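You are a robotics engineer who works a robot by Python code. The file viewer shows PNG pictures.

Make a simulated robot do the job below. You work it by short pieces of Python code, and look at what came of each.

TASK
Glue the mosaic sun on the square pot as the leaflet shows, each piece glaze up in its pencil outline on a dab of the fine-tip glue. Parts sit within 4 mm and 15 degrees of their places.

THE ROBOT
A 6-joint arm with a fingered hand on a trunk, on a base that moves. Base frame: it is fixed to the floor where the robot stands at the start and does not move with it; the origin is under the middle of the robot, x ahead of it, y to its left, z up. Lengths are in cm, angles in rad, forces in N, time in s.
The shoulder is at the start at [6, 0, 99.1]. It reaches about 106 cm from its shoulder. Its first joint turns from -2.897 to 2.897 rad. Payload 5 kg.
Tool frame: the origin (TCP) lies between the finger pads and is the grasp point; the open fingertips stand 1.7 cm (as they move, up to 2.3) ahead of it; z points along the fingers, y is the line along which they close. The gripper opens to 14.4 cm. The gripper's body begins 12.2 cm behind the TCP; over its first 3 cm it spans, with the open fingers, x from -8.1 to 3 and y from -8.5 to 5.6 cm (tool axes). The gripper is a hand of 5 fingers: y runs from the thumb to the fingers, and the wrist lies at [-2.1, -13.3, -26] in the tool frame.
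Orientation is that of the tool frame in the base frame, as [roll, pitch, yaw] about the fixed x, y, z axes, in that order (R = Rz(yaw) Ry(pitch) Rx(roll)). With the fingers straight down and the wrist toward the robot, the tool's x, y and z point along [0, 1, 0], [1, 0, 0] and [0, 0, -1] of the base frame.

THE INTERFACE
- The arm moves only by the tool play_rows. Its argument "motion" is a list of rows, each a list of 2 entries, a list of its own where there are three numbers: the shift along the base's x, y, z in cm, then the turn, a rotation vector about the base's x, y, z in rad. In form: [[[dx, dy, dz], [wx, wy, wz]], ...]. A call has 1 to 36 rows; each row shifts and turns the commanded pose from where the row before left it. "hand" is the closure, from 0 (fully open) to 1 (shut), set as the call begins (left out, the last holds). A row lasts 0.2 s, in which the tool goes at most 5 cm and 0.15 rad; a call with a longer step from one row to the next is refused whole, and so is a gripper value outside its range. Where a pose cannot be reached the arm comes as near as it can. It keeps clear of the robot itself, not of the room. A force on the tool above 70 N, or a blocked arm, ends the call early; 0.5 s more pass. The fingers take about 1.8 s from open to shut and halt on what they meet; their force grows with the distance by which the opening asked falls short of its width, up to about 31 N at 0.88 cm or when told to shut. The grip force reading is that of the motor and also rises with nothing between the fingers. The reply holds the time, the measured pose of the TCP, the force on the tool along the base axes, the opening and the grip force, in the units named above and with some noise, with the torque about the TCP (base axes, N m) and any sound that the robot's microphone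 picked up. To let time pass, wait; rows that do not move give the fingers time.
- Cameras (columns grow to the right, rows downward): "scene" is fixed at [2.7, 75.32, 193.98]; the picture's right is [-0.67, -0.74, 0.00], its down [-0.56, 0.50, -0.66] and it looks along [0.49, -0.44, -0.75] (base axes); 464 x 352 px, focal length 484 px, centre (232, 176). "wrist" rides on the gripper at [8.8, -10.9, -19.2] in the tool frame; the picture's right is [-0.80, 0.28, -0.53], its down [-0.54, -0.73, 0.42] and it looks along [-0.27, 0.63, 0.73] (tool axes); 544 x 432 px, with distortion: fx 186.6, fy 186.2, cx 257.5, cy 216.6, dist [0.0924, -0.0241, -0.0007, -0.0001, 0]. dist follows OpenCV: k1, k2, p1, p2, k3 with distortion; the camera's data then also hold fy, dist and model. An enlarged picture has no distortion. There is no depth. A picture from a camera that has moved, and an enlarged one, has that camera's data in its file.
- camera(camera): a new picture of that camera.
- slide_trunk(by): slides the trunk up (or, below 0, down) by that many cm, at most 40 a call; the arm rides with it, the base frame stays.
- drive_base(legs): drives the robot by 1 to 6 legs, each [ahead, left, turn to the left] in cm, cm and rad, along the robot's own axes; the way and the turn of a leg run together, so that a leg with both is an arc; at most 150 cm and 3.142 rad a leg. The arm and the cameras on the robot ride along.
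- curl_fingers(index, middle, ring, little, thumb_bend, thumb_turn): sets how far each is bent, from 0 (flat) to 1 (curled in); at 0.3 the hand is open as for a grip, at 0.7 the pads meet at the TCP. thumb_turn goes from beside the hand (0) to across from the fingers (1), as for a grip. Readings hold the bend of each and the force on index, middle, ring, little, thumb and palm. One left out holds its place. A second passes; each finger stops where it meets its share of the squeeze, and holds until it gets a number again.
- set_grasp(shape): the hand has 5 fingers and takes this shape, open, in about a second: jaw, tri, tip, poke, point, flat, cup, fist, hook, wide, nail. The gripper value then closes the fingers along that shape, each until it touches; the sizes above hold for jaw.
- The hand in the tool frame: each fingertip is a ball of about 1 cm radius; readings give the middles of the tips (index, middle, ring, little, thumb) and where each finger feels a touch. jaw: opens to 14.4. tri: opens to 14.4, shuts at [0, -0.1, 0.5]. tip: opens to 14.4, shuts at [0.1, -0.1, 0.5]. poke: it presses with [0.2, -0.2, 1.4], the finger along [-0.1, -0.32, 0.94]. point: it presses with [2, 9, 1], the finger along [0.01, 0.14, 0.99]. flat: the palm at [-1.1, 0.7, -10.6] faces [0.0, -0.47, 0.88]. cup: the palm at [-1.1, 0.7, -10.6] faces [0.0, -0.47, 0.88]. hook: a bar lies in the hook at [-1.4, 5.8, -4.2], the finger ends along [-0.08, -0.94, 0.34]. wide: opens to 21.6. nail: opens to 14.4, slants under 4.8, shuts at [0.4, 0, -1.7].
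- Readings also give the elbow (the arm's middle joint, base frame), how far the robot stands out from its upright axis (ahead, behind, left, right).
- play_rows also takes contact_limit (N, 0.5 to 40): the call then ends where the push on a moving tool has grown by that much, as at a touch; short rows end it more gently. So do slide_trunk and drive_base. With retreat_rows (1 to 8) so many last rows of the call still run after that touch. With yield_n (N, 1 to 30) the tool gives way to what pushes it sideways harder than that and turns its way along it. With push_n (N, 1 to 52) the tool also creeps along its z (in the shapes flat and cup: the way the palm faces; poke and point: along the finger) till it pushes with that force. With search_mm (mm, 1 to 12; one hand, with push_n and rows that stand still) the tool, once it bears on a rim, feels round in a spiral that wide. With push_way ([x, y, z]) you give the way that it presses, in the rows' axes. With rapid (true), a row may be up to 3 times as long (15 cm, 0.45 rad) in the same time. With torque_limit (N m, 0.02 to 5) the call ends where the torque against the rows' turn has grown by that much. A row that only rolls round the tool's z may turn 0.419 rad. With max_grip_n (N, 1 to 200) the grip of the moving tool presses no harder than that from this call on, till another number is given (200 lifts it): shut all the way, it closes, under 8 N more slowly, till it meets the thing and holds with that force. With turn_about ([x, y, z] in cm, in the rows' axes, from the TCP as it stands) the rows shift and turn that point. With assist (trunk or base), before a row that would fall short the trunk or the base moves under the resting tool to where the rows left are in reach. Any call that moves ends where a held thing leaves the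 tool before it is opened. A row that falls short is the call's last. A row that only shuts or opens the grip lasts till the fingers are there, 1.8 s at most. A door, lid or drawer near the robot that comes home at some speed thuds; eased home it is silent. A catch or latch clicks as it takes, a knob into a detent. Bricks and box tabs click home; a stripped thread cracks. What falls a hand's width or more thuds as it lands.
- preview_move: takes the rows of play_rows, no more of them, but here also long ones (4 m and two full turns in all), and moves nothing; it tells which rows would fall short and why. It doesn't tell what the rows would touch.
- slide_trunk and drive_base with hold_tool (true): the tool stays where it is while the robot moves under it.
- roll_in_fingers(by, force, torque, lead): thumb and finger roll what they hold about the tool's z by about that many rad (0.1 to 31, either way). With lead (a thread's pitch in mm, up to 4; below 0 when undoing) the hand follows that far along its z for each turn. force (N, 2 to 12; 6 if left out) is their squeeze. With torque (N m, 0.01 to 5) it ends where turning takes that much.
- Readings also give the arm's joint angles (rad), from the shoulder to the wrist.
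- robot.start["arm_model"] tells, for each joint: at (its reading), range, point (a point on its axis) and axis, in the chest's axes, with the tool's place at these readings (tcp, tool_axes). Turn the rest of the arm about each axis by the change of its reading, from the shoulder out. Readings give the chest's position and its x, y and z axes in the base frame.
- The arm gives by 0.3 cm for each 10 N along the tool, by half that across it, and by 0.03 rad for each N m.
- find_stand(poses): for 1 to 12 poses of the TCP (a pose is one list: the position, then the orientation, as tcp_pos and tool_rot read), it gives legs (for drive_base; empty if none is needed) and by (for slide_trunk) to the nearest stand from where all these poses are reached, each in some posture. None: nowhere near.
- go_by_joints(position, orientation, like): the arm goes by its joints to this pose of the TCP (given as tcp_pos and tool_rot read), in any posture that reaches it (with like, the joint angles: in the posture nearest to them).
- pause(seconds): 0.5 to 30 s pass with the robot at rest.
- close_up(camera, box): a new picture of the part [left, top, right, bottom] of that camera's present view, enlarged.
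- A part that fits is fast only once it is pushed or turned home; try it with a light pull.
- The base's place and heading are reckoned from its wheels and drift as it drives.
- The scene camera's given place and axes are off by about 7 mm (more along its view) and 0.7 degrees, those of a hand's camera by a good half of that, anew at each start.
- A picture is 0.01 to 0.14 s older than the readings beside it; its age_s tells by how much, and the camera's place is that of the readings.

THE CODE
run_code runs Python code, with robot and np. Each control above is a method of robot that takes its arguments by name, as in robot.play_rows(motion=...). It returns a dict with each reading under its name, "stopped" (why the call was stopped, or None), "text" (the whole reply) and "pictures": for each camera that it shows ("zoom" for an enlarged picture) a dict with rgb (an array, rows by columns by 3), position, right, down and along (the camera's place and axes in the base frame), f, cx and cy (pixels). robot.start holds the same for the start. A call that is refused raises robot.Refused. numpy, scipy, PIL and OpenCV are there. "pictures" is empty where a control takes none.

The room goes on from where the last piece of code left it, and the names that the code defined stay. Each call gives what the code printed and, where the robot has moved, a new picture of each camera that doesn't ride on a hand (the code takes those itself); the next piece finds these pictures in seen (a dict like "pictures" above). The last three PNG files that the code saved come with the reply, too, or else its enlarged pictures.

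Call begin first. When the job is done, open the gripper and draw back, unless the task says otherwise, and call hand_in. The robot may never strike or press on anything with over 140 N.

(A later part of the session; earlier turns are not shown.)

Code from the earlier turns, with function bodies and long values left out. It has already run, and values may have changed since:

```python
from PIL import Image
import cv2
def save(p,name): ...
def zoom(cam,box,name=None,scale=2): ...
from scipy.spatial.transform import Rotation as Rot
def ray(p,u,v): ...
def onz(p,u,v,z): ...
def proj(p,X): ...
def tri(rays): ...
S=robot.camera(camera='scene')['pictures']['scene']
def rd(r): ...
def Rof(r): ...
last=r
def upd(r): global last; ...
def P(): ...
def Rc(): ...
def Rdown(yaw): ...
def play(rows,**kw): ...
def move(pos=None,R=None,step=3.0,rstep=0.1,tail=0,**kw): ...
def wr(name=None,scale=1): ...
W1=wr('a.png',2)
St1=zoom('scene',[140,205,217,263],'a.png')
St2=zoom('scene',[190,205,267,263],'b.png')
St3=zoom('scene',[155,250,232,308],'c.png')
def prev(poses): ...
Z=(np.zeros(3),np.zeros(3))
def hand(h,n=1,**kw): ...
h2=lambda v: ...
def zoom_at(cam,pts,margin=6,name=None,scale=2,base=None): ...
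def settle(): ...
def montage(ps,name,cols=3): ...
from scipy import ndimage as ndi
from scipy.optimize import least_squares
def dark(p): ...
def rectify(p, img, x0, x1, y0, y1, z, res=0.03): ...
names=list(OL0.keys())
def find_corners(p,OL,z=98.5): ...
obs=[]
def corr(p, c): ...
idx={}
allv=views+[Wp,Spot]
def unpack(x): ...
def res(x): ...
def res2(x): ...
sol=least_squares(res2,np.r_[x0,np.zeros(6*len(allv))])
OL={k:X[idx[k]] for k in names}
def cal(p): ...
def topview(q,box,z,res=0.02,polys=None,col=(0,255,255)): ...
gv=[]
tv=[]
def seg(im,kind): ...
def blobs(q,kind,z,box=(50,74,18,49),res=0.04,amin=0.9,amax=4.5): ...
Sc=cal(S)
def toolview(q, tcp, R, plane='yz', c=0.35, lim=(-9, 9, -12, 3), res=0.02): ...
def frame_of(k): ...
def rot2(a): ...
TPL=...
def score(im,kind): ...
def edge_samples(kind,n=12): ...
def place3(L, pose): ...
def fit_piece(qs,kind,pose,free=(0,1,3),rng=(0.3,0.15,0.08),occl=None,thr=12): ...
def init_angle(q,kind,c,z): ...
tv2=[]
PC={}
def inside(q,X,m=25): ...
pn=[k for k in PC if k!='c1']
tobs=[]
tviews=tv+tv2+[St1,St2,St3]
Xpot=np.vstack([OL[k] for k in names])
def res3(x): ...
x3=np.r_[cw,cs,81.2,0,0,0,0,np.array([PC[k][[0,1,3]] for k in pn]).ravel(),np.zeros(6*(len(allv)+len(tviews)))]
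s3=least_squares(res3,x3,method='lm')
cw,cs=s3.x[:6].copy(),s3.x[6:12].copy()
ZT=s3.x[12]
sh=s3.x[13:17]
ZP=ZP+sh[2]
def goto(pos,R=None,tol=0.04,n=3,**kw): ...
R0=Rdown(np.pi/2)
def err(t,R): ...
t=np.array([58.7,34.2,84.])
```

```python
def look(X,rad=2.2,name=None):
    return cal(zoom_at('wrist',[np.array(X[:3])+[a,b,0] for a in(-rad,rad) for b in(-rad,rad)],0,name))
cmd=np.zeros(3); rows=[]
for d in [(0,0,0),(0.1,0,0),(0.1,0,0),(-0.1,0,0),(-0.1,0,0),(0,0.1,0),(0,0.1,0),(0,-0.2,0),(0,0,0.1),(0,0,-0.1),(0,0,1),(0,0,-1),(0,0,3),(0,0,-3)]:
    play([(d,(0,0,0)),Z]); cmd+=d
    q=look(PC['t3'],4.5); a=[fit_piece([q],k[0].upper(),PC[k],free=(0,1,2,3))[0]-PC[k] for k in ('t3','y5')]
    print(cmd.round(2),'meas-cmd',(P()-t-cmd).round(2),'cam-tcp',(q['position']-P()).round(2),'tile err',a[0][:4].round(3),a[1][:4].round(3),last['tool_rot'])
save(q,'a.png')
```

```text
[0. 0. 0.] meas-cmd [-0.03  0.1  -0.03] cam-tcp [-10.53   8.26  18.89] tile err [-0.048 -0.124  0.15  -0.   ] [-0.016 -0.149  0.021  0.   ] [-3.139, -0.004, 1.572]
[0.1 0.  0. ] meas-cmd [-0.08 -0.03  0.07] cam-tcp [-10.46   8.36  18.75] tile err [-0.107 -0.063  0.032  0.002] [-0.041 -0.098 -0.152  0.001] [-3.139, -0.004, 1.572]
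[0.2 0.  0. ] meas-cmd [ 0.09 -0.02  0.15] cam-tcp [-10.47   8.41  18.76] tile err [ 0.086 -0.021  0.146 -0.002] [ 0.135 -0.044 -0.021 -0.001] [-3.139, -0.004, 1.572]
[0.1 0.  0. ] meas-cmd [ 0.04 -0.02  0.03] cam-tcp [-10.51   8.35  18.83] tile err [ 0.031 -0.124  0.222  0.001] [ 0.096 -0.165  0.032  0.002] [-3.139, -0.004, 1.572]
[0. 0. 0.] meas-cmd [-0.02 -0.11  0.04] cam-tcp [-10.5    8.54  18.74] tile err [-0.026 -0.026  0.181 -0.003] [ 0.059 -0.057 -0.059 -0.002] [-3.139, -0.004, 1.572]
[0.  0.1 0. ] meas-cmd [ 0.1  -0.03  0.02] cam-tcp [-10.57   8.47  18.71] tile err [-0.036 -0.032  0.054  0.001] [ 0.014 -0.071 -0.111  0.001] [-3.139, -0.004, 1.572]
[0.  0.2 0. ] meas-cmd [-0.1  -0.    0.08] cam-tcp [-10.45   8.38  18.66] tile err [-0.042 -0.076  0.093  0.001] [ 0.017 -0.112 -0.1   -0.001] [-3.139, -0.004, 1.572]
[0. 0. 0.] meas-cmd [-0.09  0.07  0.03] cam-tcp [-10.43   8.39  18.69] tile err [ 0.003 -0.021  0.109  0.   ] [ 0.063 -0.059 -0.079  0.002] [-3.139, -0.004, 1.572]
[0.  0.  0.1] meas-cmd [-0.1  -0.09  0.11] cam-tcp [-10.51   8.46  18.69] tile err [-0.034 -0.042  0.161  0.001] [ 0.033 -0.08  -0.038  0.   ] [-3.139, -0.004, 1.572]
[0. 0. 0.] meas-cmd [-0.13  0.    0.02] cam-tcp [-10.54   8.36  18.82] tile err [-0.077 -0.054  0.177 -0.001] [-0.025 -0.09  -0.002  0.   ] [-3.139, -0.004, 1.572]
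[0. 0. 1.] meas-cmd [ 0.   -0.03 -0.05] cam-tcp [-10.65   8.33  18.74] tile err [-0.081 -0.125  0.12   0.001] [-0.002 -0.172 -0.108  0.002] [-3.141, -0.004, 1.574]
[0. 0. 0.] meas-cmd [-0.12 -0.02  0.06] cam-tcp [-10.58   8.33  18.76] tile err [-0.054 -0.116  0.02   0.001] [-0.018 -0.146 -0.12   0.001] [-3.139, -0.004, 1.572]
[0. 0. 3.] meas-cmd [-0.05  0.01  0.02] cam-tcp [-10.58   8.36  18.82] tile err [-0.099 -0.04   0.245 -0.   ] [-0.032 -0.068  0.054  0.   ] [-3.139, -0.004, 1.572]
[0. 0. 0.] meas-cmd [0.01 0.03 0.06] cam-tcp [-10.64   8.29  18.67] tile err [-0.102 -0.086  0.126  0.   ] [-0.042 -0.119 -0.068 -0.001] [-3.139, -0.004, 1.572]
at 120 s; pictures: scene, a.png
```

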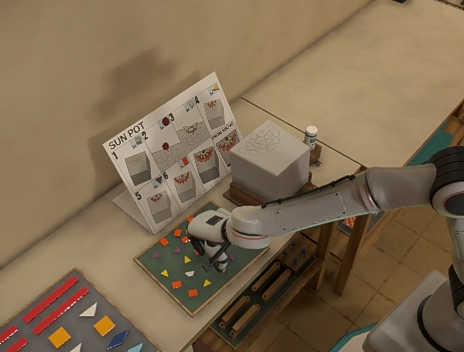

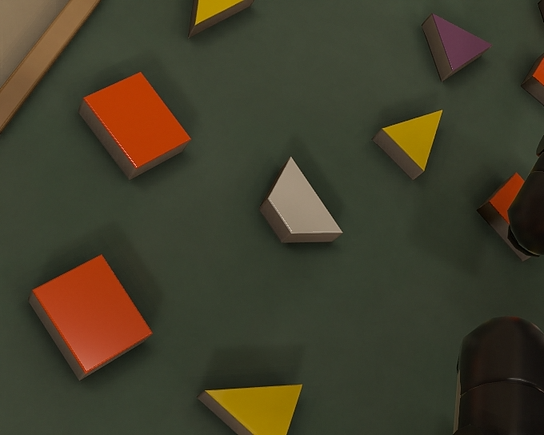

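```python
Ms=[];Ts=[]
for p in allv+tviews+gv:
    if p['cam']=='wrist' and 'R' in p:
        B=np.c_[p['right'],p['down'],p['along']]; Ms.append(Rot.from_matrix(p['R'].inv().as_matrix()@B)); Ts.append(p['R'].inv().apply(p['position']-p['tcp']))
Mm=Rot.concatenate(Ms).mean(); print(np.array([(m*Mm.inv()).as_rotvec() for m in Ms]).round(4).T); print(np.array(Ts).mean(0),np.array(Ts).std(0)); print(Mm.as_matrix().round(4))
print(robot.start['pictures'].keys())
```

```text
[[ 0.0004 -0.0015  0.0015 -0.0007 -0.0016  0.0016 -0.0003  0.002   0.0002 -0.0016 -0.0004  0.001  -0.001   0.0008 -0.0024  0.0001  0.0012  0.0007]
 [ 0.0016 -0.      0.0002  0.0008  0.0015  0.0005 -0.0026 -0.0002  0.0001 -0.0032  0.0017  0.0011 -0.0014  0.0014  0.0007 -0.002   0.0002 -0.0004]
 [-0.001  -0.0002  0.0017 -0.0015  0.0016 -0.0002  0.003   0.0008 -0.0004 -0.001  -0.0001 -0.0002 -0.0011 -0.0007  0.0008 -0.0005  0.0002 -0.0012]]
[  8.67566846 -10.95676669 -19.02456578] [0.11109579 0.09468041 0.066937  ]
[[-0.7961 -0.5428 -0.2677]
 [ 0.2839 -0.7255  0.6269]
 [-0.5345  0.4231  0.7317]]
dict_keys(['scene', 'wrist'])
at 120 s; pictures: none, as the robot has not moved
```

```python
nom=np.array([8.8,-10.9,-19.2])
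for p in allv+tviews+gv:
    if p['cam']=='wrist' and 'R' in p:
        d=p['position']-p['tcp']-p['R'].apply(nom); print(p['tcp'],p['R'].as_euler('xyz').round(2),d.round(2),p['R'].inv().apply(d).round(2))
```

```text
[ 68.58  -4.17 113.52] [-3.14  0.    1.57] [-0.04 -0.2  -0.11] [-0.2  -0.04  0.11]
[ 66.48  -2.43 107.38] [-3.14 -0.    1.57] [-0.01  0.08 -0.16] [ 0.08 -0.01  0.16]
[ 73.58  -1.34 110.54] [3.13 0.   2.27] [-0.03  0.03 -0.16] [ 0.04 -0.    0.16]
[ 61.8   -0.14 110.81] [-3.14  0.    0.87] [-0.15 -0.12 -0.27] [-0.19 -0.03  0.27]
[ 60.26   5.49 110.23] [-3.14 -0.    0.17] [-0.33 -0.13 -0.12] [-0.35  0.07  0.12]
[ 67.96  -1.12 113.08] [-2.87  0.23  0.9 ] [-0.04 -0.07 -0.13] [-0.05  0.05  0.14]
[ 68.47  -8.23 108.93] [-3.14 -0.35  1.57] [-0.11 -0.15 -0.21] [-0.22 -0.11  0.14]
[ 68.26   0.34 113.39] [3.14 0.3  1.57] [-0.2  -0.19 -0.24] [-0.11 -0.2   0.29]
[ 65.63  -4.38 111.71] [2.81 0.1  1.86] [-0.06 -0.25 -0.08] [-0.21 -0.16  0.06]
[ 71.48  -4.13 111.53] [-2.89  0.    1.57] [-0.14  0.05 -0.15] [ 0.05 -0.1   0.18]
[ 59.95  25.9  108.15] [3.14 0.   1.57] [-0.02 -0.17 -0.3 ] [-0.17 -0.02  0.3 ]
[ 64.17  29.89 105.99] [-3.14 -0.01  2.07] [-0.09 -0.12 -0.13] [-0.06 -0.13  0.13]
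[70.2  28.05 97.87] [-3.14  0.    1.57] [-0.24 -0.22 -0.11] [-0.22 -0.24  0.11]
[ 57.9   23.85 104.02] [-3.14  0.    1.57] [-0.01 -0.14 -0.15] [-0.14 -0.01  0.15]
[ 57.91  36.03 100.09] [ 3.14 -0.    0.67] [ 0.02 -0.13 -0.23] [-0.07  0.12  0.23]
[ 70.05  32.95 102.93] [-3.14  0.    2.47] [-0.06 -0.16 -0.23] [-0.05 -0.16  0.23]
[ 64.25 -25.98 105.9 ] [ 3.14 -0.    1.58] [-0.08 -0.25 -0.25] [-0.25 -0.09  0.25]
[ 57.65 -21.05 104.36] [-3.14 -0.    0.77] [-0.08 -0.12 -0.14] [-0.14  0.03  0.14]
at 120 s; pictures: none, as the robot has not moved
```

```python
BI=np.array([-0.09,-0.13,-0.18])
class St: pass
K=St(); K.p=np.array(last['tcp_pos'])+BI; K.R=Rot.from_euler('xyz',last['tool_rot']); K.vp=0.06**2; K.vr=0.003**2
def kmeas(p=None,R=None):
    if p is not None:
        g=K.vp/(K.vp+0.06**2)
        if np.linalg.norm(p-K.p)>0.45: g=1.0; K.vp=0.06**2
        else: K.vp*=1-g
        K.p=K.p+g*(p-K.p)
    if R is not None:
        g=K.vr/(K.vr+0.003**2); e=(R*K.R.inv()).as_rotvec()
        if np.linalg.norm(e)>0.02: g=1.0; K.vr=0.003**2
        else: K.vr*=1-g
        K.R=Rot.from_rotvec(g*e)*K.R
def P(): return K.p.copy()
def Rc(): return K.R
def upd(r):
    global last
    if 'tcp_pos' in r:
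        if list(r['tcp_pos'])!=list(last['tcp_pos']) and np.linalg.norm(np.array(r['tcp_pos'])-last['tcp_pos'])>0.03: kmeas(p=np.array(r['tcp_pos'])+BI)
        if list(r['tool_rot'])!=list(last['tool_rot']): kmeas(R=Rot.from_euler('xyz',r['tool_rot']))
        last=r
    return r
def play(rows,**kw):
    r=robot.play_rows(motion=[[list(map(float,a)),list(map(float,b))] for a,b in rows],**kw)
    dist=0;ang=0
    for a,b in rows: K.p=K.p+np.array(a,float); K.R=Rot.from_rotvec(np.array(b,float))*K.R; dist+=np.linalg.norm(a); ang+=np.linalg.norm(b)
    K.vp+=min(0.05,0.003*dist+0.05*ang)**2+0.005**2; K.vr+=min(0.002,0.0001*dist+0.003*ang)**2+0.0001**2
    if r['stopped'] or 'out of reach' in r['text'] or kw.get('push_n') or kw.get('yield_n'):
        K.vp=1.0; K.vr+=0.002**2; K.p=np.array(r['tcp_pos'])+BI
    return upd(r)
lastcam=[None]
def fcam(p):
    # wrist picture with the filtered pose
    if lastcam[0] is None or np.linalg.norm(p['position']-lastcam[0])>0.03: kmeas(p=np.array(p['position'])-K.R.apply(nom))
    lastcam[0]=np.array(p['position'])
    q=dict(p); B=(K.R*Mm).as_matrix(); q['position']=K.p+K.R.apply(nom); q['right'],q['down'],q['along']=B[:,0],B[:,1],B[:,2]
    q=corr(q,cw); q['tcp']=P(); q['R']=Rc(); q['tips']=np.array(last['fingertips']); return q
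WB=wr()
def wbase():
    q=dict(WB); B=(K.R*Mm).as_matrix(); q['position']=K.p+K.R.apply(nom); q['right'],q['down'],q['along']=B[:,0],B[:,1],B[:,2]; return corr(q,cw)
def look(X,rad=2.2,name=None,pts=None):
    pts=pts if pts is not None else [np.array(X[:3])+[a,b,0] for a in(-rad,rad) for b in(-rad,rad)]
    return fcam(zoom_at('wrist',pts,0,name,base=wbase()))
def slook(X,rad=2.2,name=None):
    return cal(zoom_at('scene',[np.array(X[:3])+[a,b,0] for a in(-rad,rad) for b in(-rad,rad)],0,name,base=Sc))
Sc=cal(S)
def draw(q,polys=(),pts=(),spheres=(),scale=2,gamma=0.8):
    im=cv2.resize(q['rgb'],None,fx=scale,fy=scale,interpolation=cv2.INTER_CUBIC); im=(255*(im/255.)**gamma).astype(np.uint8)
    f=lambda X:np.round(((proj(q,X)+0.5)*scale-0.5)*16).astype(np.int32)
    for v in polys: cv2.polylines(im,[f(v)],True,(0,255,255),1,cv2.LINE_AA,4)
    for v in pts: cv2.circle(im,tuple(map(int,f(v)[0])),32,(255,0,0),-1,cv2.LINE_AA,4)
    for c,rad in spheres:
        d=c-q['position']; d/=np.linalg.norm(d); a=np.cross(d,[0,0,1]); a/=np.linalg.norm(a); b=np.cross(d,a); th=np.linspace(0,6.283,40)
        cv2.polylines(im,[f(c+rad*(np.outer(np.cos(th),a)+np.outer(np.sin(th),b)))],True,(0,255,0),1,cv2.LINE_AA,4)
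    return im
for i in range(3): play([((0,0,0.5),(0,0,0))]); play([((0,0,-0.5),(0,0,0))])
print(P(),Rc().as_euler('xyz'))
q=look(P()+Rc().apply([0.35,0,-1.5]),2.5)
Image.fromarray(draw(q,spheres=[(P()+Rc().apply(last['fingertips'][i]),1.0) for i in (0,4)],gamma=0.55)).save('a.png')
```

```text
[58.58211781 34.06007704 83.90514455] [-3.13979989 -0.004       1.572     ]
at 123 s; pictures: scene, a.png
```

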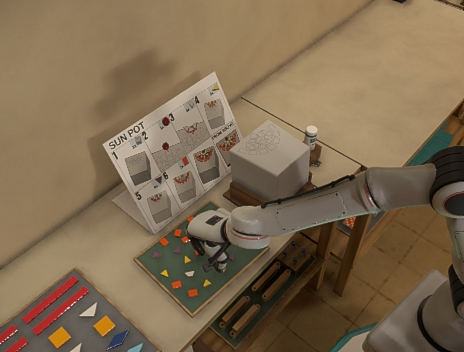

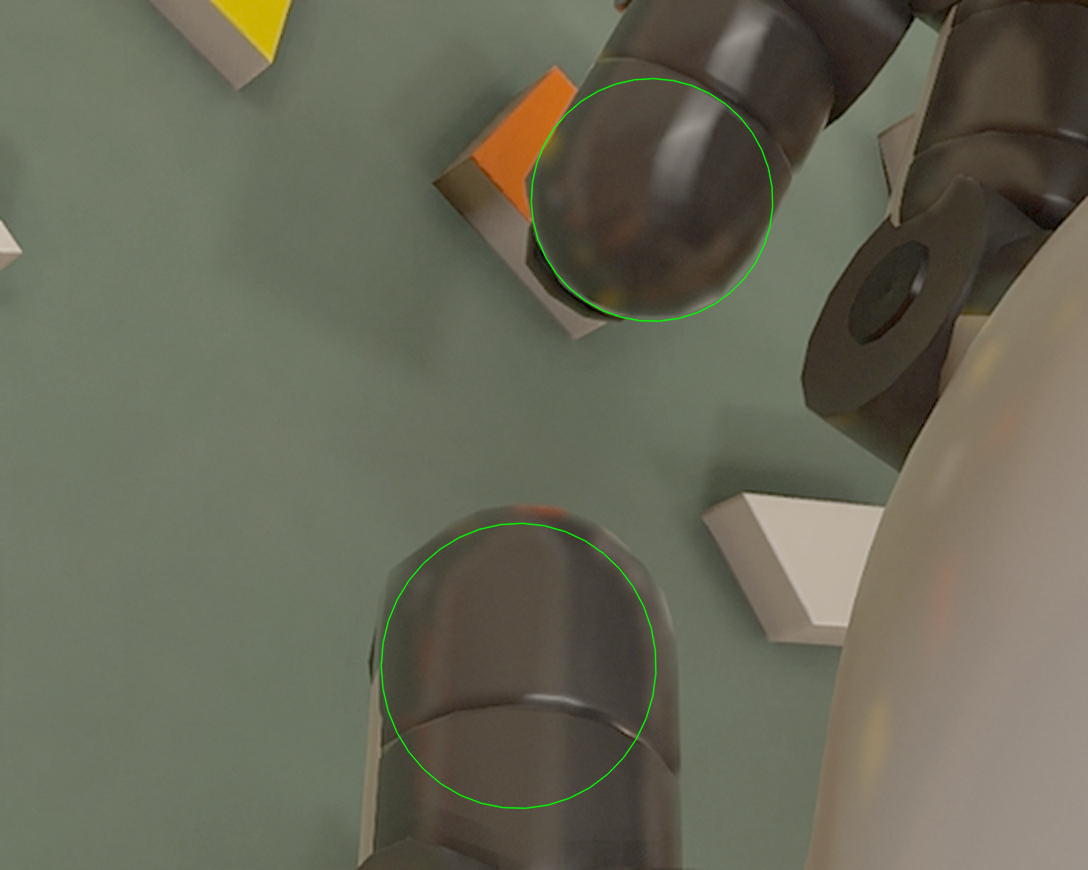

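```python
def chain(*a,n=4):
    out=[]
    for u,v in zip(a[:-1],a[1:]):
        for s in np.linspace(0,1,n,endpoint=False): out.append(np.array(u)*(1-s)+np.array(v)*s)
    return out+[np.array(a[-1])]
def hand_spheres(w=2.2):
    d=(w-2.16)/2
    th=chain((0.36,-2.19-d,-1.81,1.1),(0.3,-5.35-d,-2.62,1.2),(0.2,-5.9-d*.6,-7.3,1.6),(0,-5,-10,2.5),(0,-5,-13,2.8))
    ix=chain((0.38,1.96+d,-1.63,1.0),(0.4,4.4+d,-2.1,1.03),(0.5,6.5+d*.7,-5.1,1.15),(0.7,4.5,-10.7,1.5))
    nl=[np.array([0.37+a,y,z,0.13]) for a in(-.45,0,.45) for y,z in [(1.47+d,-.57),(2.4+d,-.57),(-1.5-d,-.72),(-2.5-d,-.72)]]
    ot=[]
    for x,z in [(-1.5,-4.2),(-3.8,-5.0),(-6.0,-6.2)]: ot+=chain((x,0.4,z,1.1),(x,4.4,z,1.15),(x,3.8,-10.7,1.5))
    for x in (-5.6,-2.5,0.5): ot+=chain((x,3,-12,2.6),(x,-3,-15,3),(x*.5-1,-8,-20,4))
    ot+=chain((-2.1,-8,-20,4.5),(-2.1,-13.3,-26,5.5),(-2.1,-17,-31,5.5))
    ot+=chain((8.8,-10.9,-19.2,2.5),(0,-11,-23,1.5))
    return np.array(th+ix+nl+ot)
def dpoly(xy,v):
    a=v[None]; e=(np.roll(v,-1,0)-v)[None]; d=xy[:,None]-a; s=np.clip((d*e).sum(2)/(e*e).sum(2),0,1)
    dist=np.linalg.norm(d-s[...,None]*e,axis=2).min(1); cr=e[...,0]*d[...,1]-e[...,1]*d[...,0]
    ins=(cr>=0).all(1)|(cr<=0).all(1); return np.where(ins,0,dist),ins
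def dprism(Sp,v,ztop):
    dh,ins=dpoly(Sp[:,:2],np.array(v)[:,:2]); dz=Sp[:,2]-ztop
    return (np.where(ins,dz,np.hypot(dh,np.clip(dz,0,None)))-Sp[:,3]).min()
POT=np.array([(73.8,13.0),(76.1,-4.4),(60.2,-4.9),(58.2,9.8)])
la,lb,lc=np.array([77.0,39.3,80]),np.array([81.6,-2.3,80]),np.array([91.5,40.8,106.4]); ln=np.cross(lb-la,lc-la); ln/=np.linalg.norm(ln); ln*=-np.sign(ln[0])
ql=cal(tv[0]); qm=cal(tv2[0]); qn=cal(tv2[3]); s2=cal(St2)
# tray rim corners and cradle from two views
for nm,a,b in [('rim nearL out',(21,271),(134,258))]: pass
Stray=zoom('scene',[125,190,285,320]); Stray['cam']='scene'
im=topview(cal(tv[0]),(48,80,8,52),81.2,0.04); im2=topview(cal(tv2[3]),(48,80,8,52),81.2,0.04)
Image.fromarray(((im.astype(int)+im2)//2).astype(np.uint8)).save('a.png')
W1c=cal(W1)
print(onz(Sc,*[153,236],80),onz(cal(tv[0]),364,40,80),onz(cal(tv[0]),543,123,80))
```

```text
[76.78080353 39.47007572 80.        ] [76.88917182 39.14895307 80.        ] [79.84418421 18.17916899 80.        ]
at 123 s; pictures: a.png
```

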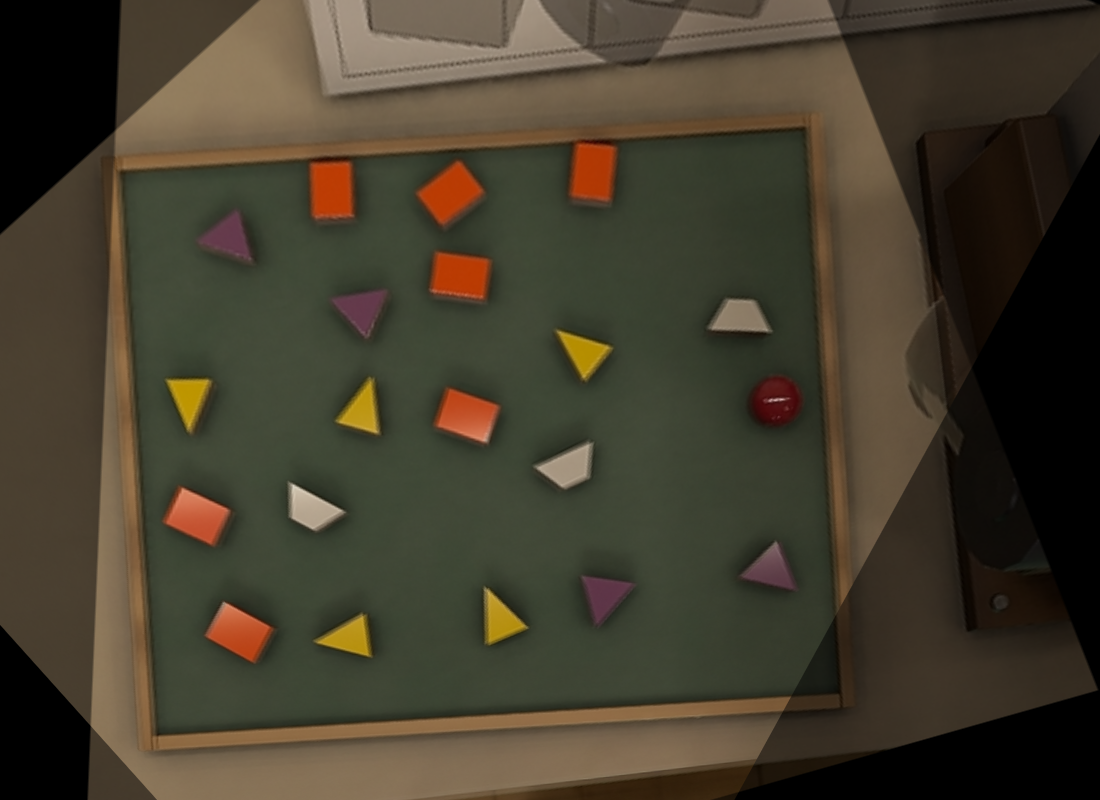

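```python
RIMo=np.array([(73.7,47.7),(75.5,19.2),(51.7,17.9),(50,46.3)]); RIMi=np.array([(73.15,47.1),(74.9,19.75),(52.2,18.5),(50.6,45.75)])
RIMS=[np.array([RIMo[i],RIMo[(i+1)%4],RIMi[(i+1)%4],RIMi[i]]) for i in range(4)]
CRAD=np.array([(74.7,14.5),(77,-7),(56.5,-8),(55,12)])
la,lb=np.array([76.8,39.3,80]),np.array([81.9,-2.3,80]); ln=np.cross(lb-la,lc-la); ln/=np.linalg.norm(ln); ln*=-np.sign(ln[0])
PC['c1']=np.array([64.0,20.95,81.1,0,0,0])
GL=np.array([68.9,-16.25])
def clear(pos,R,w=2.2,skip=(),det=False):
    H=hand_spheres(w); Sp=np.c_[pos+R.apply(H[:,:3]),H[:,3]]; o={}
    o['pot']=dprism(Sp,POT,ZP); o['cradle']=dprism(Sp,CRAD,87)
    m=(Sp[:,1]<41+Sp[:,3])&(Sp[:,1]>-3-Sp[:,3])&(Sp[:,2]<106.5+Sp[:,3]); o['leaf']=(((Sp[m,:3]-la)@ln)-Sp[m,3]).min() if m.any() else 99
    o['rim']=min(dprism(Sp,v,81.25) for v in RIMS)
    o['glue']=dprism(Sp,GL+1.7*TPL['C'],92.5)
    for k,v in PC.items():
        if k in skip or np.linalg.norm(v[:3]-pos)>15: continue
        o[k]=dprism(Sp,place3(TPL[k[0].upper()],v),v[2]+(0.35 if k=='c1' else 0))
    for k in skip: o.pop(k,None)
    return {k:round(v,2) for k,v in sorted(o.items(),key=lambda kv:kv[1])[:4]}
best=[]
for x in np.arange(54,72,1.):
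    for y in np.arange(25,45,1.):
        c=clear(np.array([x,y,80.1]),R0); best.append((min(c.values()),x,y,c))
best.sort(key=lambda b:-b[0]); print(best[:5])
```

```text
[(np.float64(1.4), np.float64(67.0), np.float64(25.0), {'r1': np.float64(1.4), 't1': np.float64(1.5), 'y1': np.float64(1.5), 'rim': np.float64(2.04)}), (np.float64(1.1), np.float64(66.0), np.float64(25.0), {'t1': np.float64(1.1), 'r1': np.float64(1.77), 'y1': np.float64(1.95), 't2': np.float64(2.07)}), (np.float64(1.07), np.float64(66.0), np.float64(26.0), {'r1': np.float64(1.07), 't2': np.float64(1.13), 'y1': np.float64(1.31), 't1': np.float64(1.96)}), (np.float64(0.86), np.float64(68.0), np.float64(25.0), {'t1': np.float64(0.86), 'y1': np.float64(1.19), 'rim': np.float64(1.27), 'r1': np.float64(1.3)}), (np.float64(0.8), np.float64(63.0), np.float64(25.0), {'t1': np.float64(0.8), 'p4': np.float64(0.97), 'y1': np.float64(1.25), 'p3': np.float64(2.02)})]
at 123 s; pictures: none, as the robot has not moved
```

```python
def fm(r):
    return np.array(r['force'])
move([62,30,88],R0); move([67,25,86],R0); move([67,25,81.0],R0,step=1.5,contact_limit=4)
r=play([Z]*3); print(r['text'])
for i in range(14):
    r=play([((0,0,-0.1),(0,0,0)),Z,Z,Z]); print(P().round(2),(np.array(r['tcp_pos'])+BI).round(2),r['force'],r['finger forces'],r['fingertips'][0],r['fingertips'][4],[l for l in r['text'].split('\n') if 'mean' in l or 'touch' in l])
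    if r['force'][2]>4: break
```

```text
clock: 128.6
tcp_pos: [66.95, 25.04, 81.34]
tool_rot: [-3.141, 0.001, 1.565]
force: [0.1, -0.2, -0.4]
mean force: [0.03, 0.16, -0.2]
ft_torque: [0.01, 0.0, -0.01]
width: 2.11
finger_force: 0.1
shape: nail
bend: [0.72, 0.93, 0.95, 0.96, 0.49, 1.0]
finger forces: [0.1, 0.0, 0.1, 0.0, 0.0, 0.0]
fingertips: [[0.41, 2.08, -1.66], [-1.31, -0.49, -6.7], [-3.64, -0.99, -7.78], [-5.1, -1.1, -8.66], [0.36, -2.19, -1.81]]
joint angles: [-0.449, 0.424, 0.0, 1.815, -0.855, 0.466, 0.949]
elbow: [22.13, 7.66, 129.82]
joints allow a turn about the tool's z of: [2.094, -0.175]
trunk travel left (down, up): [-40.0, 19.0]
robot x, y, heading: [0.07, -0.14, -0.002]
stands out: [75.1, 31.9, 35.6, 31.9]
chest position: [0.1, 0.02, 99.04]
chest axes: [[1.0, 0.0, -0.0011], [0.0, 1.0, -0.0011], [0.0011, 0.0011, 1.0]]
[66.95 24.97 80.94] [66.88 24.93 80.92] [-0.4, -0.1, 0.1] [0.0, 0.1, 0.0, 0.0, 0.0, 0.0] [0.41, 2.08, -1.66] [0.36, -2.19, -1.81] ['mean force: [0.15, -0.12, 0.05]']
[66.94 24.99 80.85] [66.94 25.06 80.91] [0.8, 0.7, 0.2] [0.0, 0.1, 0.1, 0.0, 0.0, 0.0] [0.41, 2.08, -1.66] [0.36, -2.19, -1.81] ['mean force: [0.25, -0.09, -0.15]']
[66.94 24.97 80.72] [66.93 24.88 80.55] [-0.8, -0.7, 0.1] [0.0, 0.0, 0.0, 0.0, 0.1, 0.0] [0.41, 2.08, -1.66] [0.36, -2.19, -1.81] ['mean force: [0.0, -0.28, -0.06]']
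[66.95 24.96 80.6 ] [66.96 24.9  80.52] [-0.3, -0.7, 0.3] [0.1, 0.0, 0.1, 0.0, 0.0, 0.0] [0.41, 2.08, -1.66] [0.36, -2.19, -1.81] ['mean force: [-0.16, -0.2, -0.15]']
[66.94 24.95 80.51] [66.88 24.91 80.52] [0.2, -1.0, -0.4] [0.0, 0.1, 0.0, 0.0, 0.0, 0.0] [0.41, 2.08, -1.66] [0.36, -2.19, -1.81] ['mean force: [-0.23, 0.25, -0.08]']
[66.94 24.95 80.41] [66.93 24.89 80.4 ] [-0.5, 0.0, 0.1] [0.0, 0.1, 0.0, 0.0, 0.0, 0.1] [0.41, 2.08, -1.66] [0.36, -2.19, -1.81] ['mean force: [0.08, -0.17, 0.1]']
[66.94 24.94 80.31] [67.   24.9  80.33] [-0.4, 0.0, 0.3] [0.1, 0.0, 0.0, 0.0, 0.0, 0.1] [0.41, 2.08, -1.66] [0.36, -2.19, -1.81] ['mean force: [0.17, 0.36, 0.1]']
[66.95 24.94 80.22] [66.97 24.94 80.29] [-0.9, 0.4, 0.4] [0.0, 0.0, 0.0, 0.1, 0.0, 0.0] [0.41, 2.08, -1.66] [0.36, -2.19, -1.81] ['mean force: [-0.12, 0.01, 0.55]']
[66.95 24.94 80.13] [67.   24.96 80.26] [0.0, 0.7, -0.1] [0.0, 0.1, 0.0, 0.0, 0.0, 0.0] [0.41, 2.08, -1.66] [0.36, -2.19, -1.81] ['mean force: [-0.1, 0.32, -0.07]']
[66.96 24.95 80.04] [67.   25.   80.13] [0.2, -0.1, 0.4] [0.5, 0.0, 0.1, 0.1, 0.0, 0.1] [0.41, 2.08, -1.66] [0.36, -2.19, -1.81] ['mean force: [-0.42, -0.23, 0.28]', 'touch: [[0.89, 1.48, -0.45], -, -, -, -]']
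[66.96 24.95 79.96] [67.01 24.99 80.16] [0.6, 0.7, 2.8] [3.0, 0.0, 0.0, 0.0, 0.0, 0.1] [0.36, 2.05, -1.63] [0.36, -2.19, -1.81] ['mean force: [0.46, 0.64, 2.4]', 'touch: [[0.9, 1.42, -0.5], -, -, -, -]']
[66.97 24.96 79.88] [67.05 24.99 80.11] [0.0, -0.6, 2.9] [3.7, 0.0, 0.0, 0.1, 0.1, 0.0] [0.36, 2.05, -1.63] [0.36, -2.19, -1.81] ['mean force: [-0.35, -0.28, 3.53]', 'touch: [[0.96, 1.34, -0.6], -, -, -, -]']
[66.98 24.95 79.8 ] [67.06 24.89 79.99] [-1.3, -0.7, 4.1] [4.1, 0.0, 0.0, 0.0, 0.0, 0.0] [0.36, 2.05, -1.63] [0.36, -2.19, -1.81] ['mean force: [-1.2, -1.1, 3.79]', 'touch: [[0.92, 1.45, -0.61], -, -, -, -]']
at 140 s; pictures: scene
```

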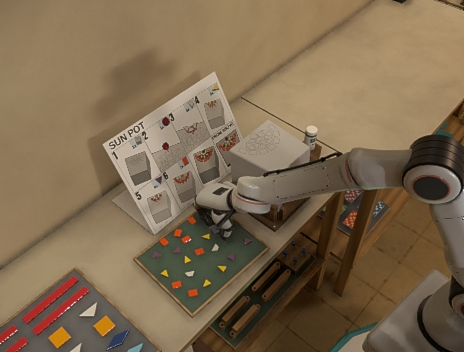

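```python
K.p[2]=80.0; K.vp=0.1**2
move(P()+[0,0,1],step=0.5); 
for i in range(2): play([((0,0,1),(0,0,0))])
ZF=80.6; TILT=-0.045; G0=np.array([0.38,-0.02,-0.48-0.06])
def Rg(a,tilt=None):
    # a: base direction of tool y (thumb -> index)
    return Rdown(a+np.pi/2)*Rot.from_rotvec([TILT if tilt is None else tilt,0,0])
def tcp_for(g,R): return np.array(g,float)-R.apply(G0)
def wrap(a): return (a+np.pi)%(2*np.pi)-np.pi
def tips_occl(q): return [(q['tcp']+q['R'].apply(q['tips'][i]),r_) for i,r_ in ((0,1.1),(4,1.2))]+[(q['tcp']+q['R'].apply(q['tips'][4]+np.array([0,-1.2,-0.3])),1.2)]
def measure(k,pose=None,free=(0,1,3),name=None,rng=(0.3,0.15,0.08),rad=2.2):
    pose=PC[k] if pose is None else pose; kind=k[0].upper()
    q=look(pose,rad); ps,info=fit_piece([q],kind,pose,free=free if kind!='C' else tuple(f for f in free if f!=3),occl=[tips_occl(q)],rng=rng)
    im=draw(q,[place3(TPL[kind],ps)],scale=1)
    if name: Image.fromarray(im).save(name)
    return ps,info,im
def touch(r=None):
    r=r or last; return [l for l in r['text'].split('\n') if l.startswith('touch')]
k='r5'; a=wrap(PC[k][3]+np.pi); R=Rg(a); g=np.r_[PC[k][:2],ZF+0.42]
print(np.degrees(a),clear(tcp_for(g,R),R,2.0,skip=(k,)))
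move(tcp_for(g+[0,0,2.5],R),R,step=2); r=hand(0.86,2); print(r['width'],r['fingertips'])
ps,info,im0=measure(k); print(ps-PC[k],info)
g[:2]=ps[:2]; move(tcp_for(g+[0,0,0.8],R),R,step=1); ps,info,im1=measure(k); print(ps-PC[k],info)
g[:2]=ps[:2]; r=move(tcp_for(g,R),R,step=0.4,tail=1); rd(r); ps,info,im2=measure(k); print(ps-PC[k],info)
r=hand(1.0,3,max_grip_n=4); rd(r); print(r['fingertips'],r['finger forces'],touch())
ps2,info,im3=measure(k,ps); print(ps2-ps,info)
montage([im0,im1,im2,im3],'a.png',2)
```

```text
-18.91364983348949 {'r4': np.float64(0.66), 'y1': np.float64(1.66), 'y4': np.float64(2.13), 'y3': np.float64(2.14)}
2.15 [[0.39, 2.11, -1.61], [-1.28, -0.52, -6.65], [-3.64, -0.99, -7.78], [-5.1, -1.1, -8.66], [0.36, -2.19, -1.81]]
[-0.05246701 -0.07683701  0.         -0.00570665  0.          0.        ] {'n': 29, 'of': 48, 'rms': 0.0, 'grow': 0.001}
[-0.04061433 -0.04794702  0.         -0.00746457  0.          0.        ] {'n': 32, 'of': 48, 'rms': 0.003, 'grow': 0.005}
t 146.0 pos [63.47 32.9  80.68] rot [ 3.094 -0.001  1.244] F [-0.7, 0.1, 0.6] w 2.15 ff 0.0 stop None
[-0.01186066 -0.05721944  0.         -0.00715682  0.          0.        ] {'n': 37, 'of': 48, 'rms': 0.003, 'grow': 0.003}
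t 147.7 pos [63.49 32.92 80.68] rot [ 3.096 -0.002  1.245] F [-0.6, -0.5, 0.7] w 0.82 ff 4.3 stop None
[[0.48, 1.26, -1.68], [-1.14, -0.4, -7.86], [-3.51, -0.91, -8.66], [-5.2, -0.87, -9.63], [0.32, -1.81, -1.79]] [4.1, 0.0, 0.0, 0.0, 4.0, 0.0] ['touch: [[-0.1, 0.58, -0.68], -, -, -, [-0.23, -1.0, -0.73]]']
[-0.14278904  0.02308527  0.          0.05643863  0.          0.        ] {'n': 21, 'of': 48, 'rms': 0.001, 'grow': 0.008}
at 148 s; pictures: scene, a.png
```

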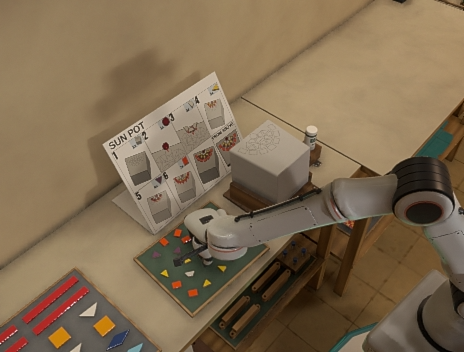

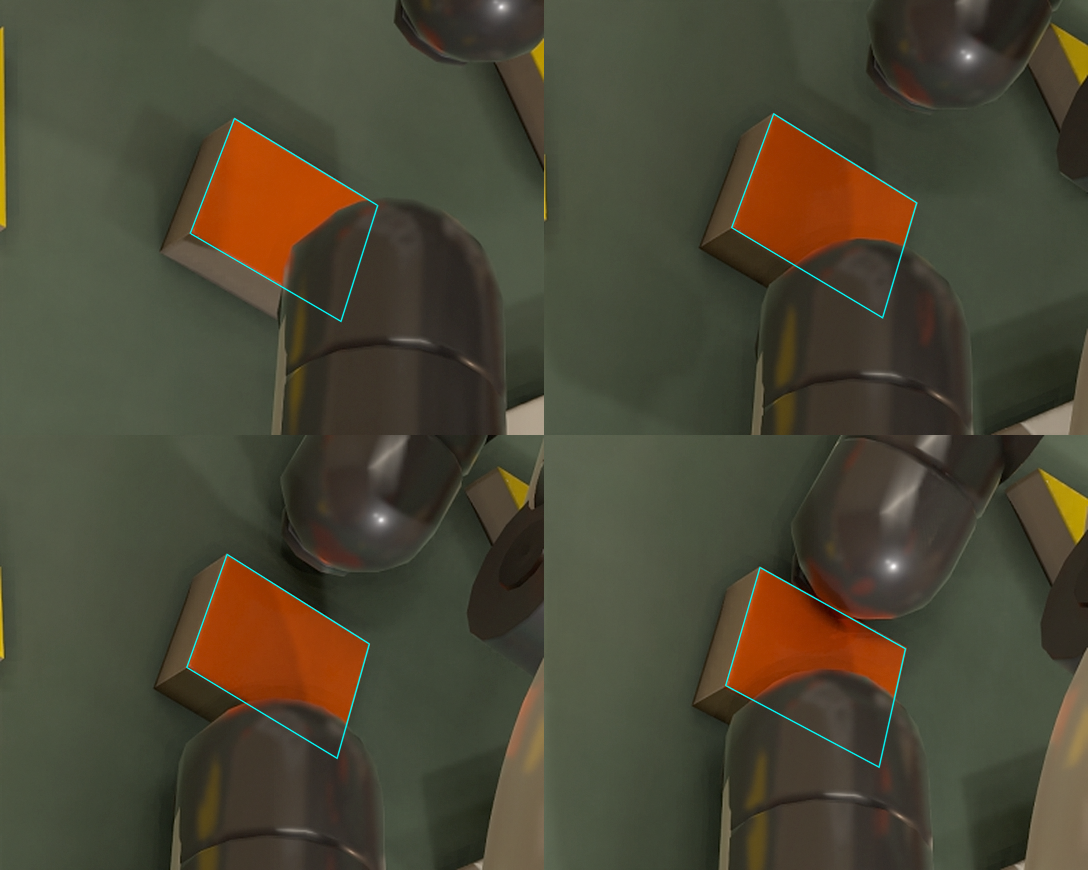

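```python
def pose_mat(ps): 
    return Rot.from_rotvec([ps[4],ps[5],0])*Rot.from_rotvec([0,0,ps[3]])
def mat_pose(p,Rm):
    z=Rm.apply([0,0,1]); ax=np.cross([0,0,1],z); s=np.linalg.norm(ax); w=ax/s*np.arcsin(min(1,s)) if s>1e-9 else np.zeros(3)
    Rz=Rot.from_rotvec(w).inv()*Rm; x=Rz.apply([1,0,0]); return np.r_[p,np.arctan2(x[1],x[0]),w[:2]]
def to_hand(ps): return Rc().inv().apply(ps[:3]-P()),Rc().inv()*pose_mat(ps)
def from_hand(h): return mat_pose(P()+Rc().apply(h[0]),Rc()*h[1])
H=to_hand(ps2); print(H[0])
r=move(P()+[0,0,2.4],step=0.6); rd(r); print(r['fingertips'],r['finger forces'],touch())
pp=from_hand(H); ps3,info,im0=measure(k,pp); print(ps3-pp,info)
ps4,info,im1=measure(k,pp,free=(0,1,2,3,4,5)); print(ps4-pp,info)
sq=slook(pp,4); 
montage([im0,im1,draw(sq,[place3(TPL['R'],pp)],scale=1)],'a.png',3)
```

```text
[ 0.39272784 -0.15699871 -0.88318925]
t 149.0 pos [63.37 32.83 82.98] rot [ 3.095 -0.002  1.246] F [0.4, 0.6, -0.8] w 0.81 ff 4.0 stop None
[[0.48, 1.26, -1.68], [-1.14, -0.4, -7.86], [-3.51, -0.78, -8.82], [-5.2, -0.87, -9.63], [0.29, -1.78, -1.72]] [3.8, 0.0, 0.0, 0.1, 3.9, 0.0] ['touch: [[-0.12, 0.57, -0.59], -, -, -, [-0.16, -0.99, -0.64]]']
[-0.04333675  0.01842681  0.          0.00709921  0.          0.        ] {'n': 21, 'of': 48, 'rms': 0.004, 'grow': 0.021}
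[-0.04651824  0.04588354  0.04518168  0.00788675 -0.03919279 -0.00811156] {'n': 22, 'of': 48, 'rms': 0.0, 'grow': -0.0}
at 149 s; pictures: scene, a.png
```

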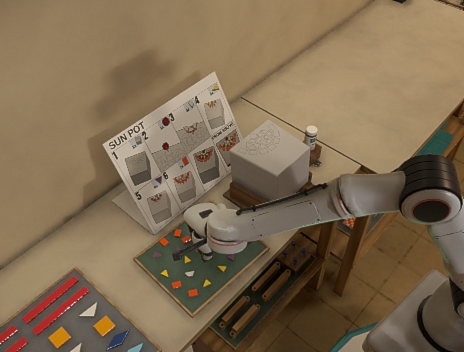

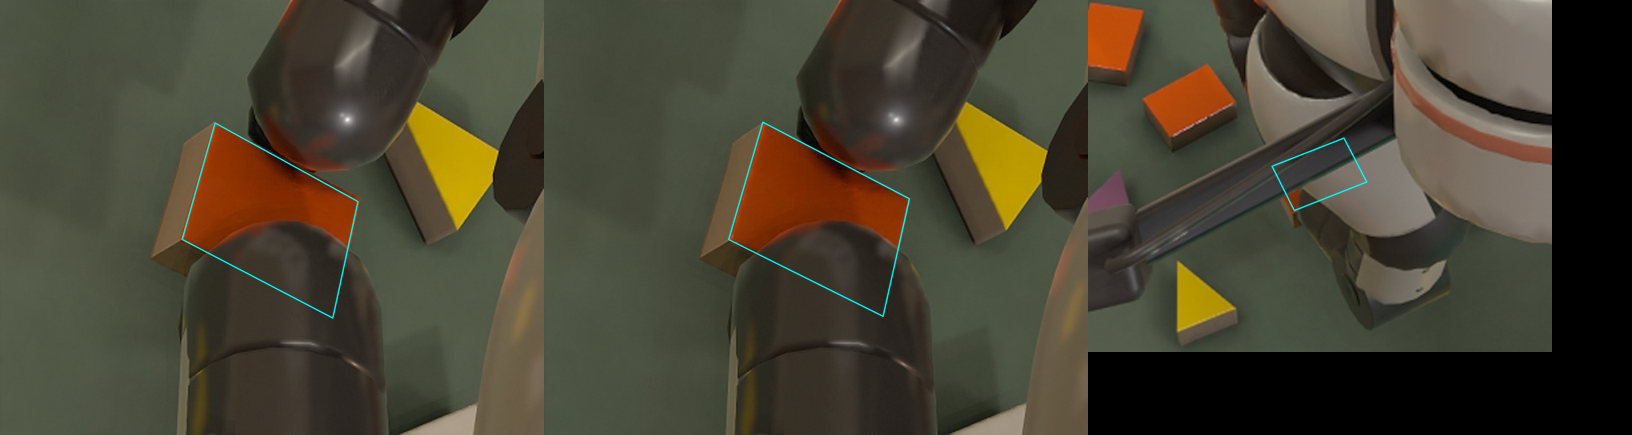

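```python
H=to_hand(ps3); p_=P(); R_=Rc()
move(p_+[-3,0,14],step=3); move(p_+[-5,5,20],Rot.from_rotvec([0,0,0.8])*R_); move(p_+[0,0,6],R_); r=move(p_,R_,step=2); rd(r)
pp=from_hand(H); ps3,info,im0=measure(k,pp); print(ps3-pp,info,touch()); H=to_hand(ps3)
move(P()+[0,0,ZT+0.33-ps3[2]],step=0.5); pp=from_hand(H)
r=hand(0.89,3); rd(r); print(r['fingertips'])
pl=pp.copy(); pl[2]=ZT; pl[4:]=0
ps5,info,im1=measure(k,pl); print(ps5-pl,info)
move(P()+[0,0,1.2],step=0.6); ps6,info,im2=measure(k,ps5); print(ps6-pl,info); PC[k]=ps6
montage([im0,im1,im2],'a.png',3)
```

```text
t 155.8 pos [63.39 33.08 83.01] rot [ 3.097 -0.003  1.244] F [-0.6, -0.5, -0.7] w 0.73 ff 4.2 stop None
[-0.11050409  0.13907874  0.         -0.04384689  0.          0.        ] {'n': 18, 'of': 48, 'rms': 0.002, 'grow': 0.065} ['touch: [[-0.24, 0.62, -0.64], -, -, -, [-0.29, -0.86, -0.61]]']
t 158.7 pos [63.3  33.02 80.97] rot [ 3.097 -0.003  1.244] F [-0.9, -0.8, 0.8] w 1.62 ff 0.0 stop None
[[0.41, 1.89, -1.63], [-1.15, -0.62, -6.67], [-3.45, -0.88, -7.87], [-5.12, -1.19, -8.8], [0.32, -1.99, -1.8]]
[ 0.13318835 -0.28345058  0.          0.03324132  0.          0.        ] {'n': 29, 'of': 48, 'rms': 0.001, 'grow': 0.001}
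[ 0.20552656 -0.30772351  0.          0.03949328  0.          0.        ] {'n': 27, 'of': 48, 'rms': 0.001, 'grow': -0.002}
at 160 s; pictures: scene, a.png
```

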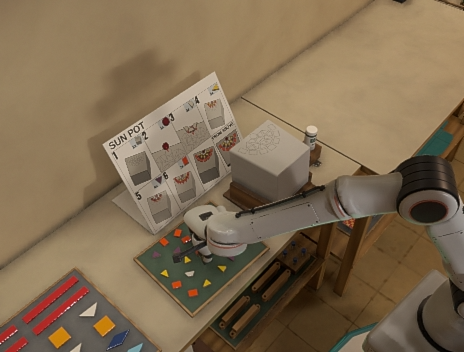

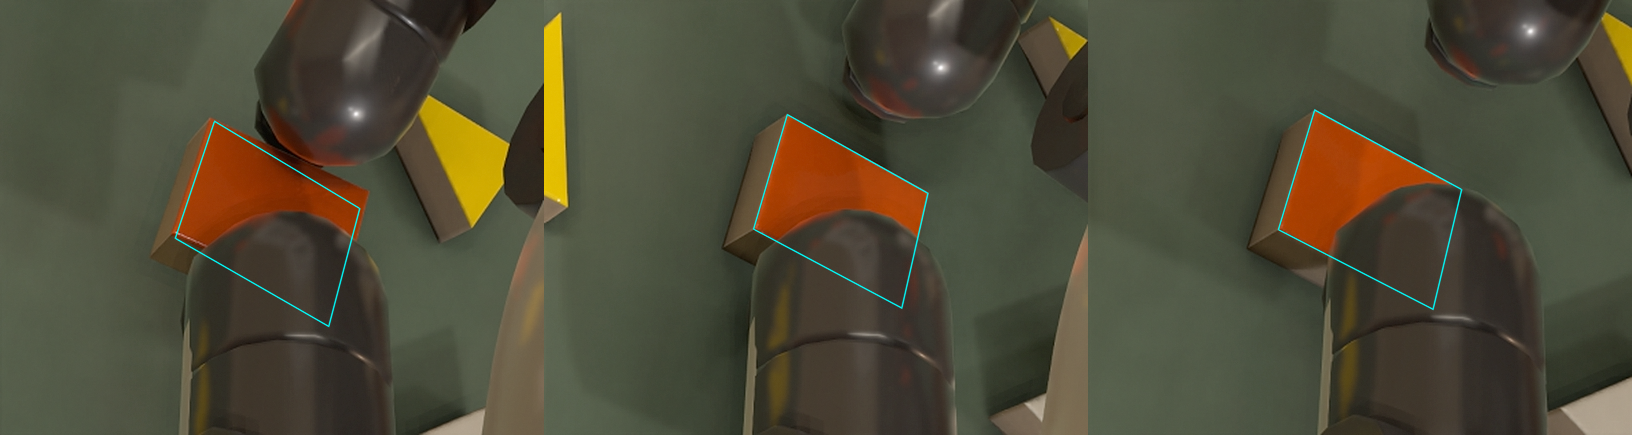

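```python
def visible(q,X,occl):
    ok=np.ones(len(X),bool); d=X-q['position']; d/=np.linalg.norm(d,axis=1)[:,None]
    for c,rad in occl or []: ok&=np.linalg.norm(np.cross(c-q['position'],d),axis=1)>rad
    return ok
def coarse(q,kind,pose,occl=None,dxy=0.4,dth=0.3):
    pose=np.array(list(pose)+[0]*(6-len(pose)),float); L,N=edge_samples(kind); s=score(q['rgb'],kind)
    res=0.02; a=np.arange(-2.4,2.4,res); A,B=np.meshgrid(a,a,indexing='ij'); Xg=place3(np.c_[A.ravel(),B.ravel()],pose); uv=proj(q,Xg)
    I=ndi.map_coordinates(s,[uv[:,1],uv[:,0]],order=1,cval=np.nan); I[~visible(q,Xg,occl)]=np.nan; I=I.reshape(A.shape)
    ds=np.arange(-dxy,dxy+1e-6,0.04); D_=np.stack(np.meshgrid(ds,ds,indexing='ij'),-1).reshape(-1,2); best=(-1e9,)
    for th in (np.arange(-dth,dth+1e-6,0.03) if kind!='C' else [0.]):
        f=lambda LL:(lambda ij:I[ij[...,0],ij[...,1]])(np.clip(np.round(((LL@rot2(th).T)[None]+D_[:,None]+2.4)/res).astype(int),0,len(a)-1))
        g=f(L-N*0.05)-f(L+N*0.05); g=np.nan_to_num(np.clip(g,-CAP[kind],CAP[kind]),nan=0.15*CAP[kind]); sc=g.sum(1); j=sc.argmax()
        if sc[j]>best[0]: best=(sc[j],th,D_[j])
    out=pose.copy(); out[:3]=place3(best[2][None],pose)[0]; out[3]+=best[1]; return out
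CAP={'R':60,'Y':60,'P':50,'T':30,'C':40}
def measure(k,pose=None,free=(0,1,3),name=None,rng=(0.1,0.08),rad=2.4,dxy=0.4,dth=0.3,q=None):
    pose=PC[k] if pose is None else pose; kind=k[0].upper()
    q=look(pose,rad) if q is None else q; oc=tips_occl(q) if 'tips' in q else None
    p0=coarse(q,kind,pose,oc,dxy,dth)
    ps,info=fit_piece([q],kind,p0,free=free if kind!='C' else tuple(f for f in free if f!=3),occl=[oc],rng=rng)
    im=draw(q,[place3(TPL[kind],ps)],scale=1); measure.q=q
    if name: Image.fromarray(im).save(name)
    return ps,info,im
EXT={'R':(0.8,0.8),'Y':(1.44,0.72),'P':(1.205,0.602),'T':(0.625,0.625),'C':(1.0,1.0)}
def open_to(w,n=2): return hand(1-w/14.4,n)
def grip_center(k,ps):
    e=EXT[k[0].upper()]; return ps[:2]+rot2(ps[3])@[(e[0]-e[1])/2,0]
def pick(k,flip,hgt=0.42,force=4,ims=None,lift=2.4,da=0.0,marg=0.55,a=None):
    # flip False: index on the piece's +x side (apex / short side); True: thumb there
    kind=k[0].upper(); ims=[] if ims is None else ims; ps=PC[k]; w=sum(EXT[kind])+marg
    ang=lambda ps:(wrap(ps[3]+(np.pi if flip else 0)+da) if a is None else a)
    R=Rg(ang(ps)); g=np.r_[grip_center(k,ps),ZF+hgt]
    print('pick',k,round(np.degrees(ang(ps))),clear(tcp_for(g,R),R,w,skip=(k,)))
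    open_to(w); move(tcp_for(g+[0,0,2.2],R),R,step=2); 
    for dz in (0.7,0):
        ps,info,im=measure(k,ps); R=Rg(ang(ps)); g[:2]=grip_center(k,ps)
        r=move(tcp_for(g+[0,0,dz],R),R,step=0.75)
    ims.append(im); print(' seen',(ps-PC[k])[[0,1,3]].round(2),info); PC[k]=ps
    ps,info,im=measure(k,ps); ims.append(im)
    r=hand(1.0,3,max_grip_n=force); print(' w',r['width'],r['finger forces'],touch())
    ps2,info,im=measure(k,ps); ims.append(im); print(' closed',(ps2-ps)[[0,1,3]].round(2),info); H=to_hand(ps2)
    r=move(P()+[0,0,lift],step=0.6); pp=from_hand(H); ps3,info,im=measure(k,pp); ims.append(im)
    print(' lifted w',r['width'],r['stopped'],touch(),(ps3-pp)[[0,1,3]].round(2),info)
    return to_hand(ps3)
move(P()+[0,0,3]); k='y3'; move(np.r_[PC[k][:2],85])
ims=[]; H=pick(k,False,ims=ims); montage(ims,'a.png',2)
```

```text
pick y3 -16 {'p2': np.float64(0.03), 't3': np.float64(0.04), 'r4': np.float64(0.99), 'y5': np.float64(2.39)}
 seen [ 0.03 -0.08  0.  ] {'n': 23, 'of': 36, 'rms': 0.001, 'grow': -0.001}
 w 1.32 [3.3, 0.0, 0.0, 0.0, 3.2, 0.1] ['touch: [[0.68, 1.02, -0.61], -, -, -, [0.37, -1.16, -0.67]]']
 closed [0.1  0.17 0.13] {'n': 20, 'of': 36, 'rms': 0.001, 'grow': -0.014}
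 lifted w 1.31 None ['touch: [[0.71, 1.03, -0.55], -, -, -, [0.36, -1.05, -0.73]]'] [0. 0. 0.] {'n': 20, 'of': 36, 'rms': 0.002, 'grow': -0.014}
at 168 s; pictures: scene, a.png
```

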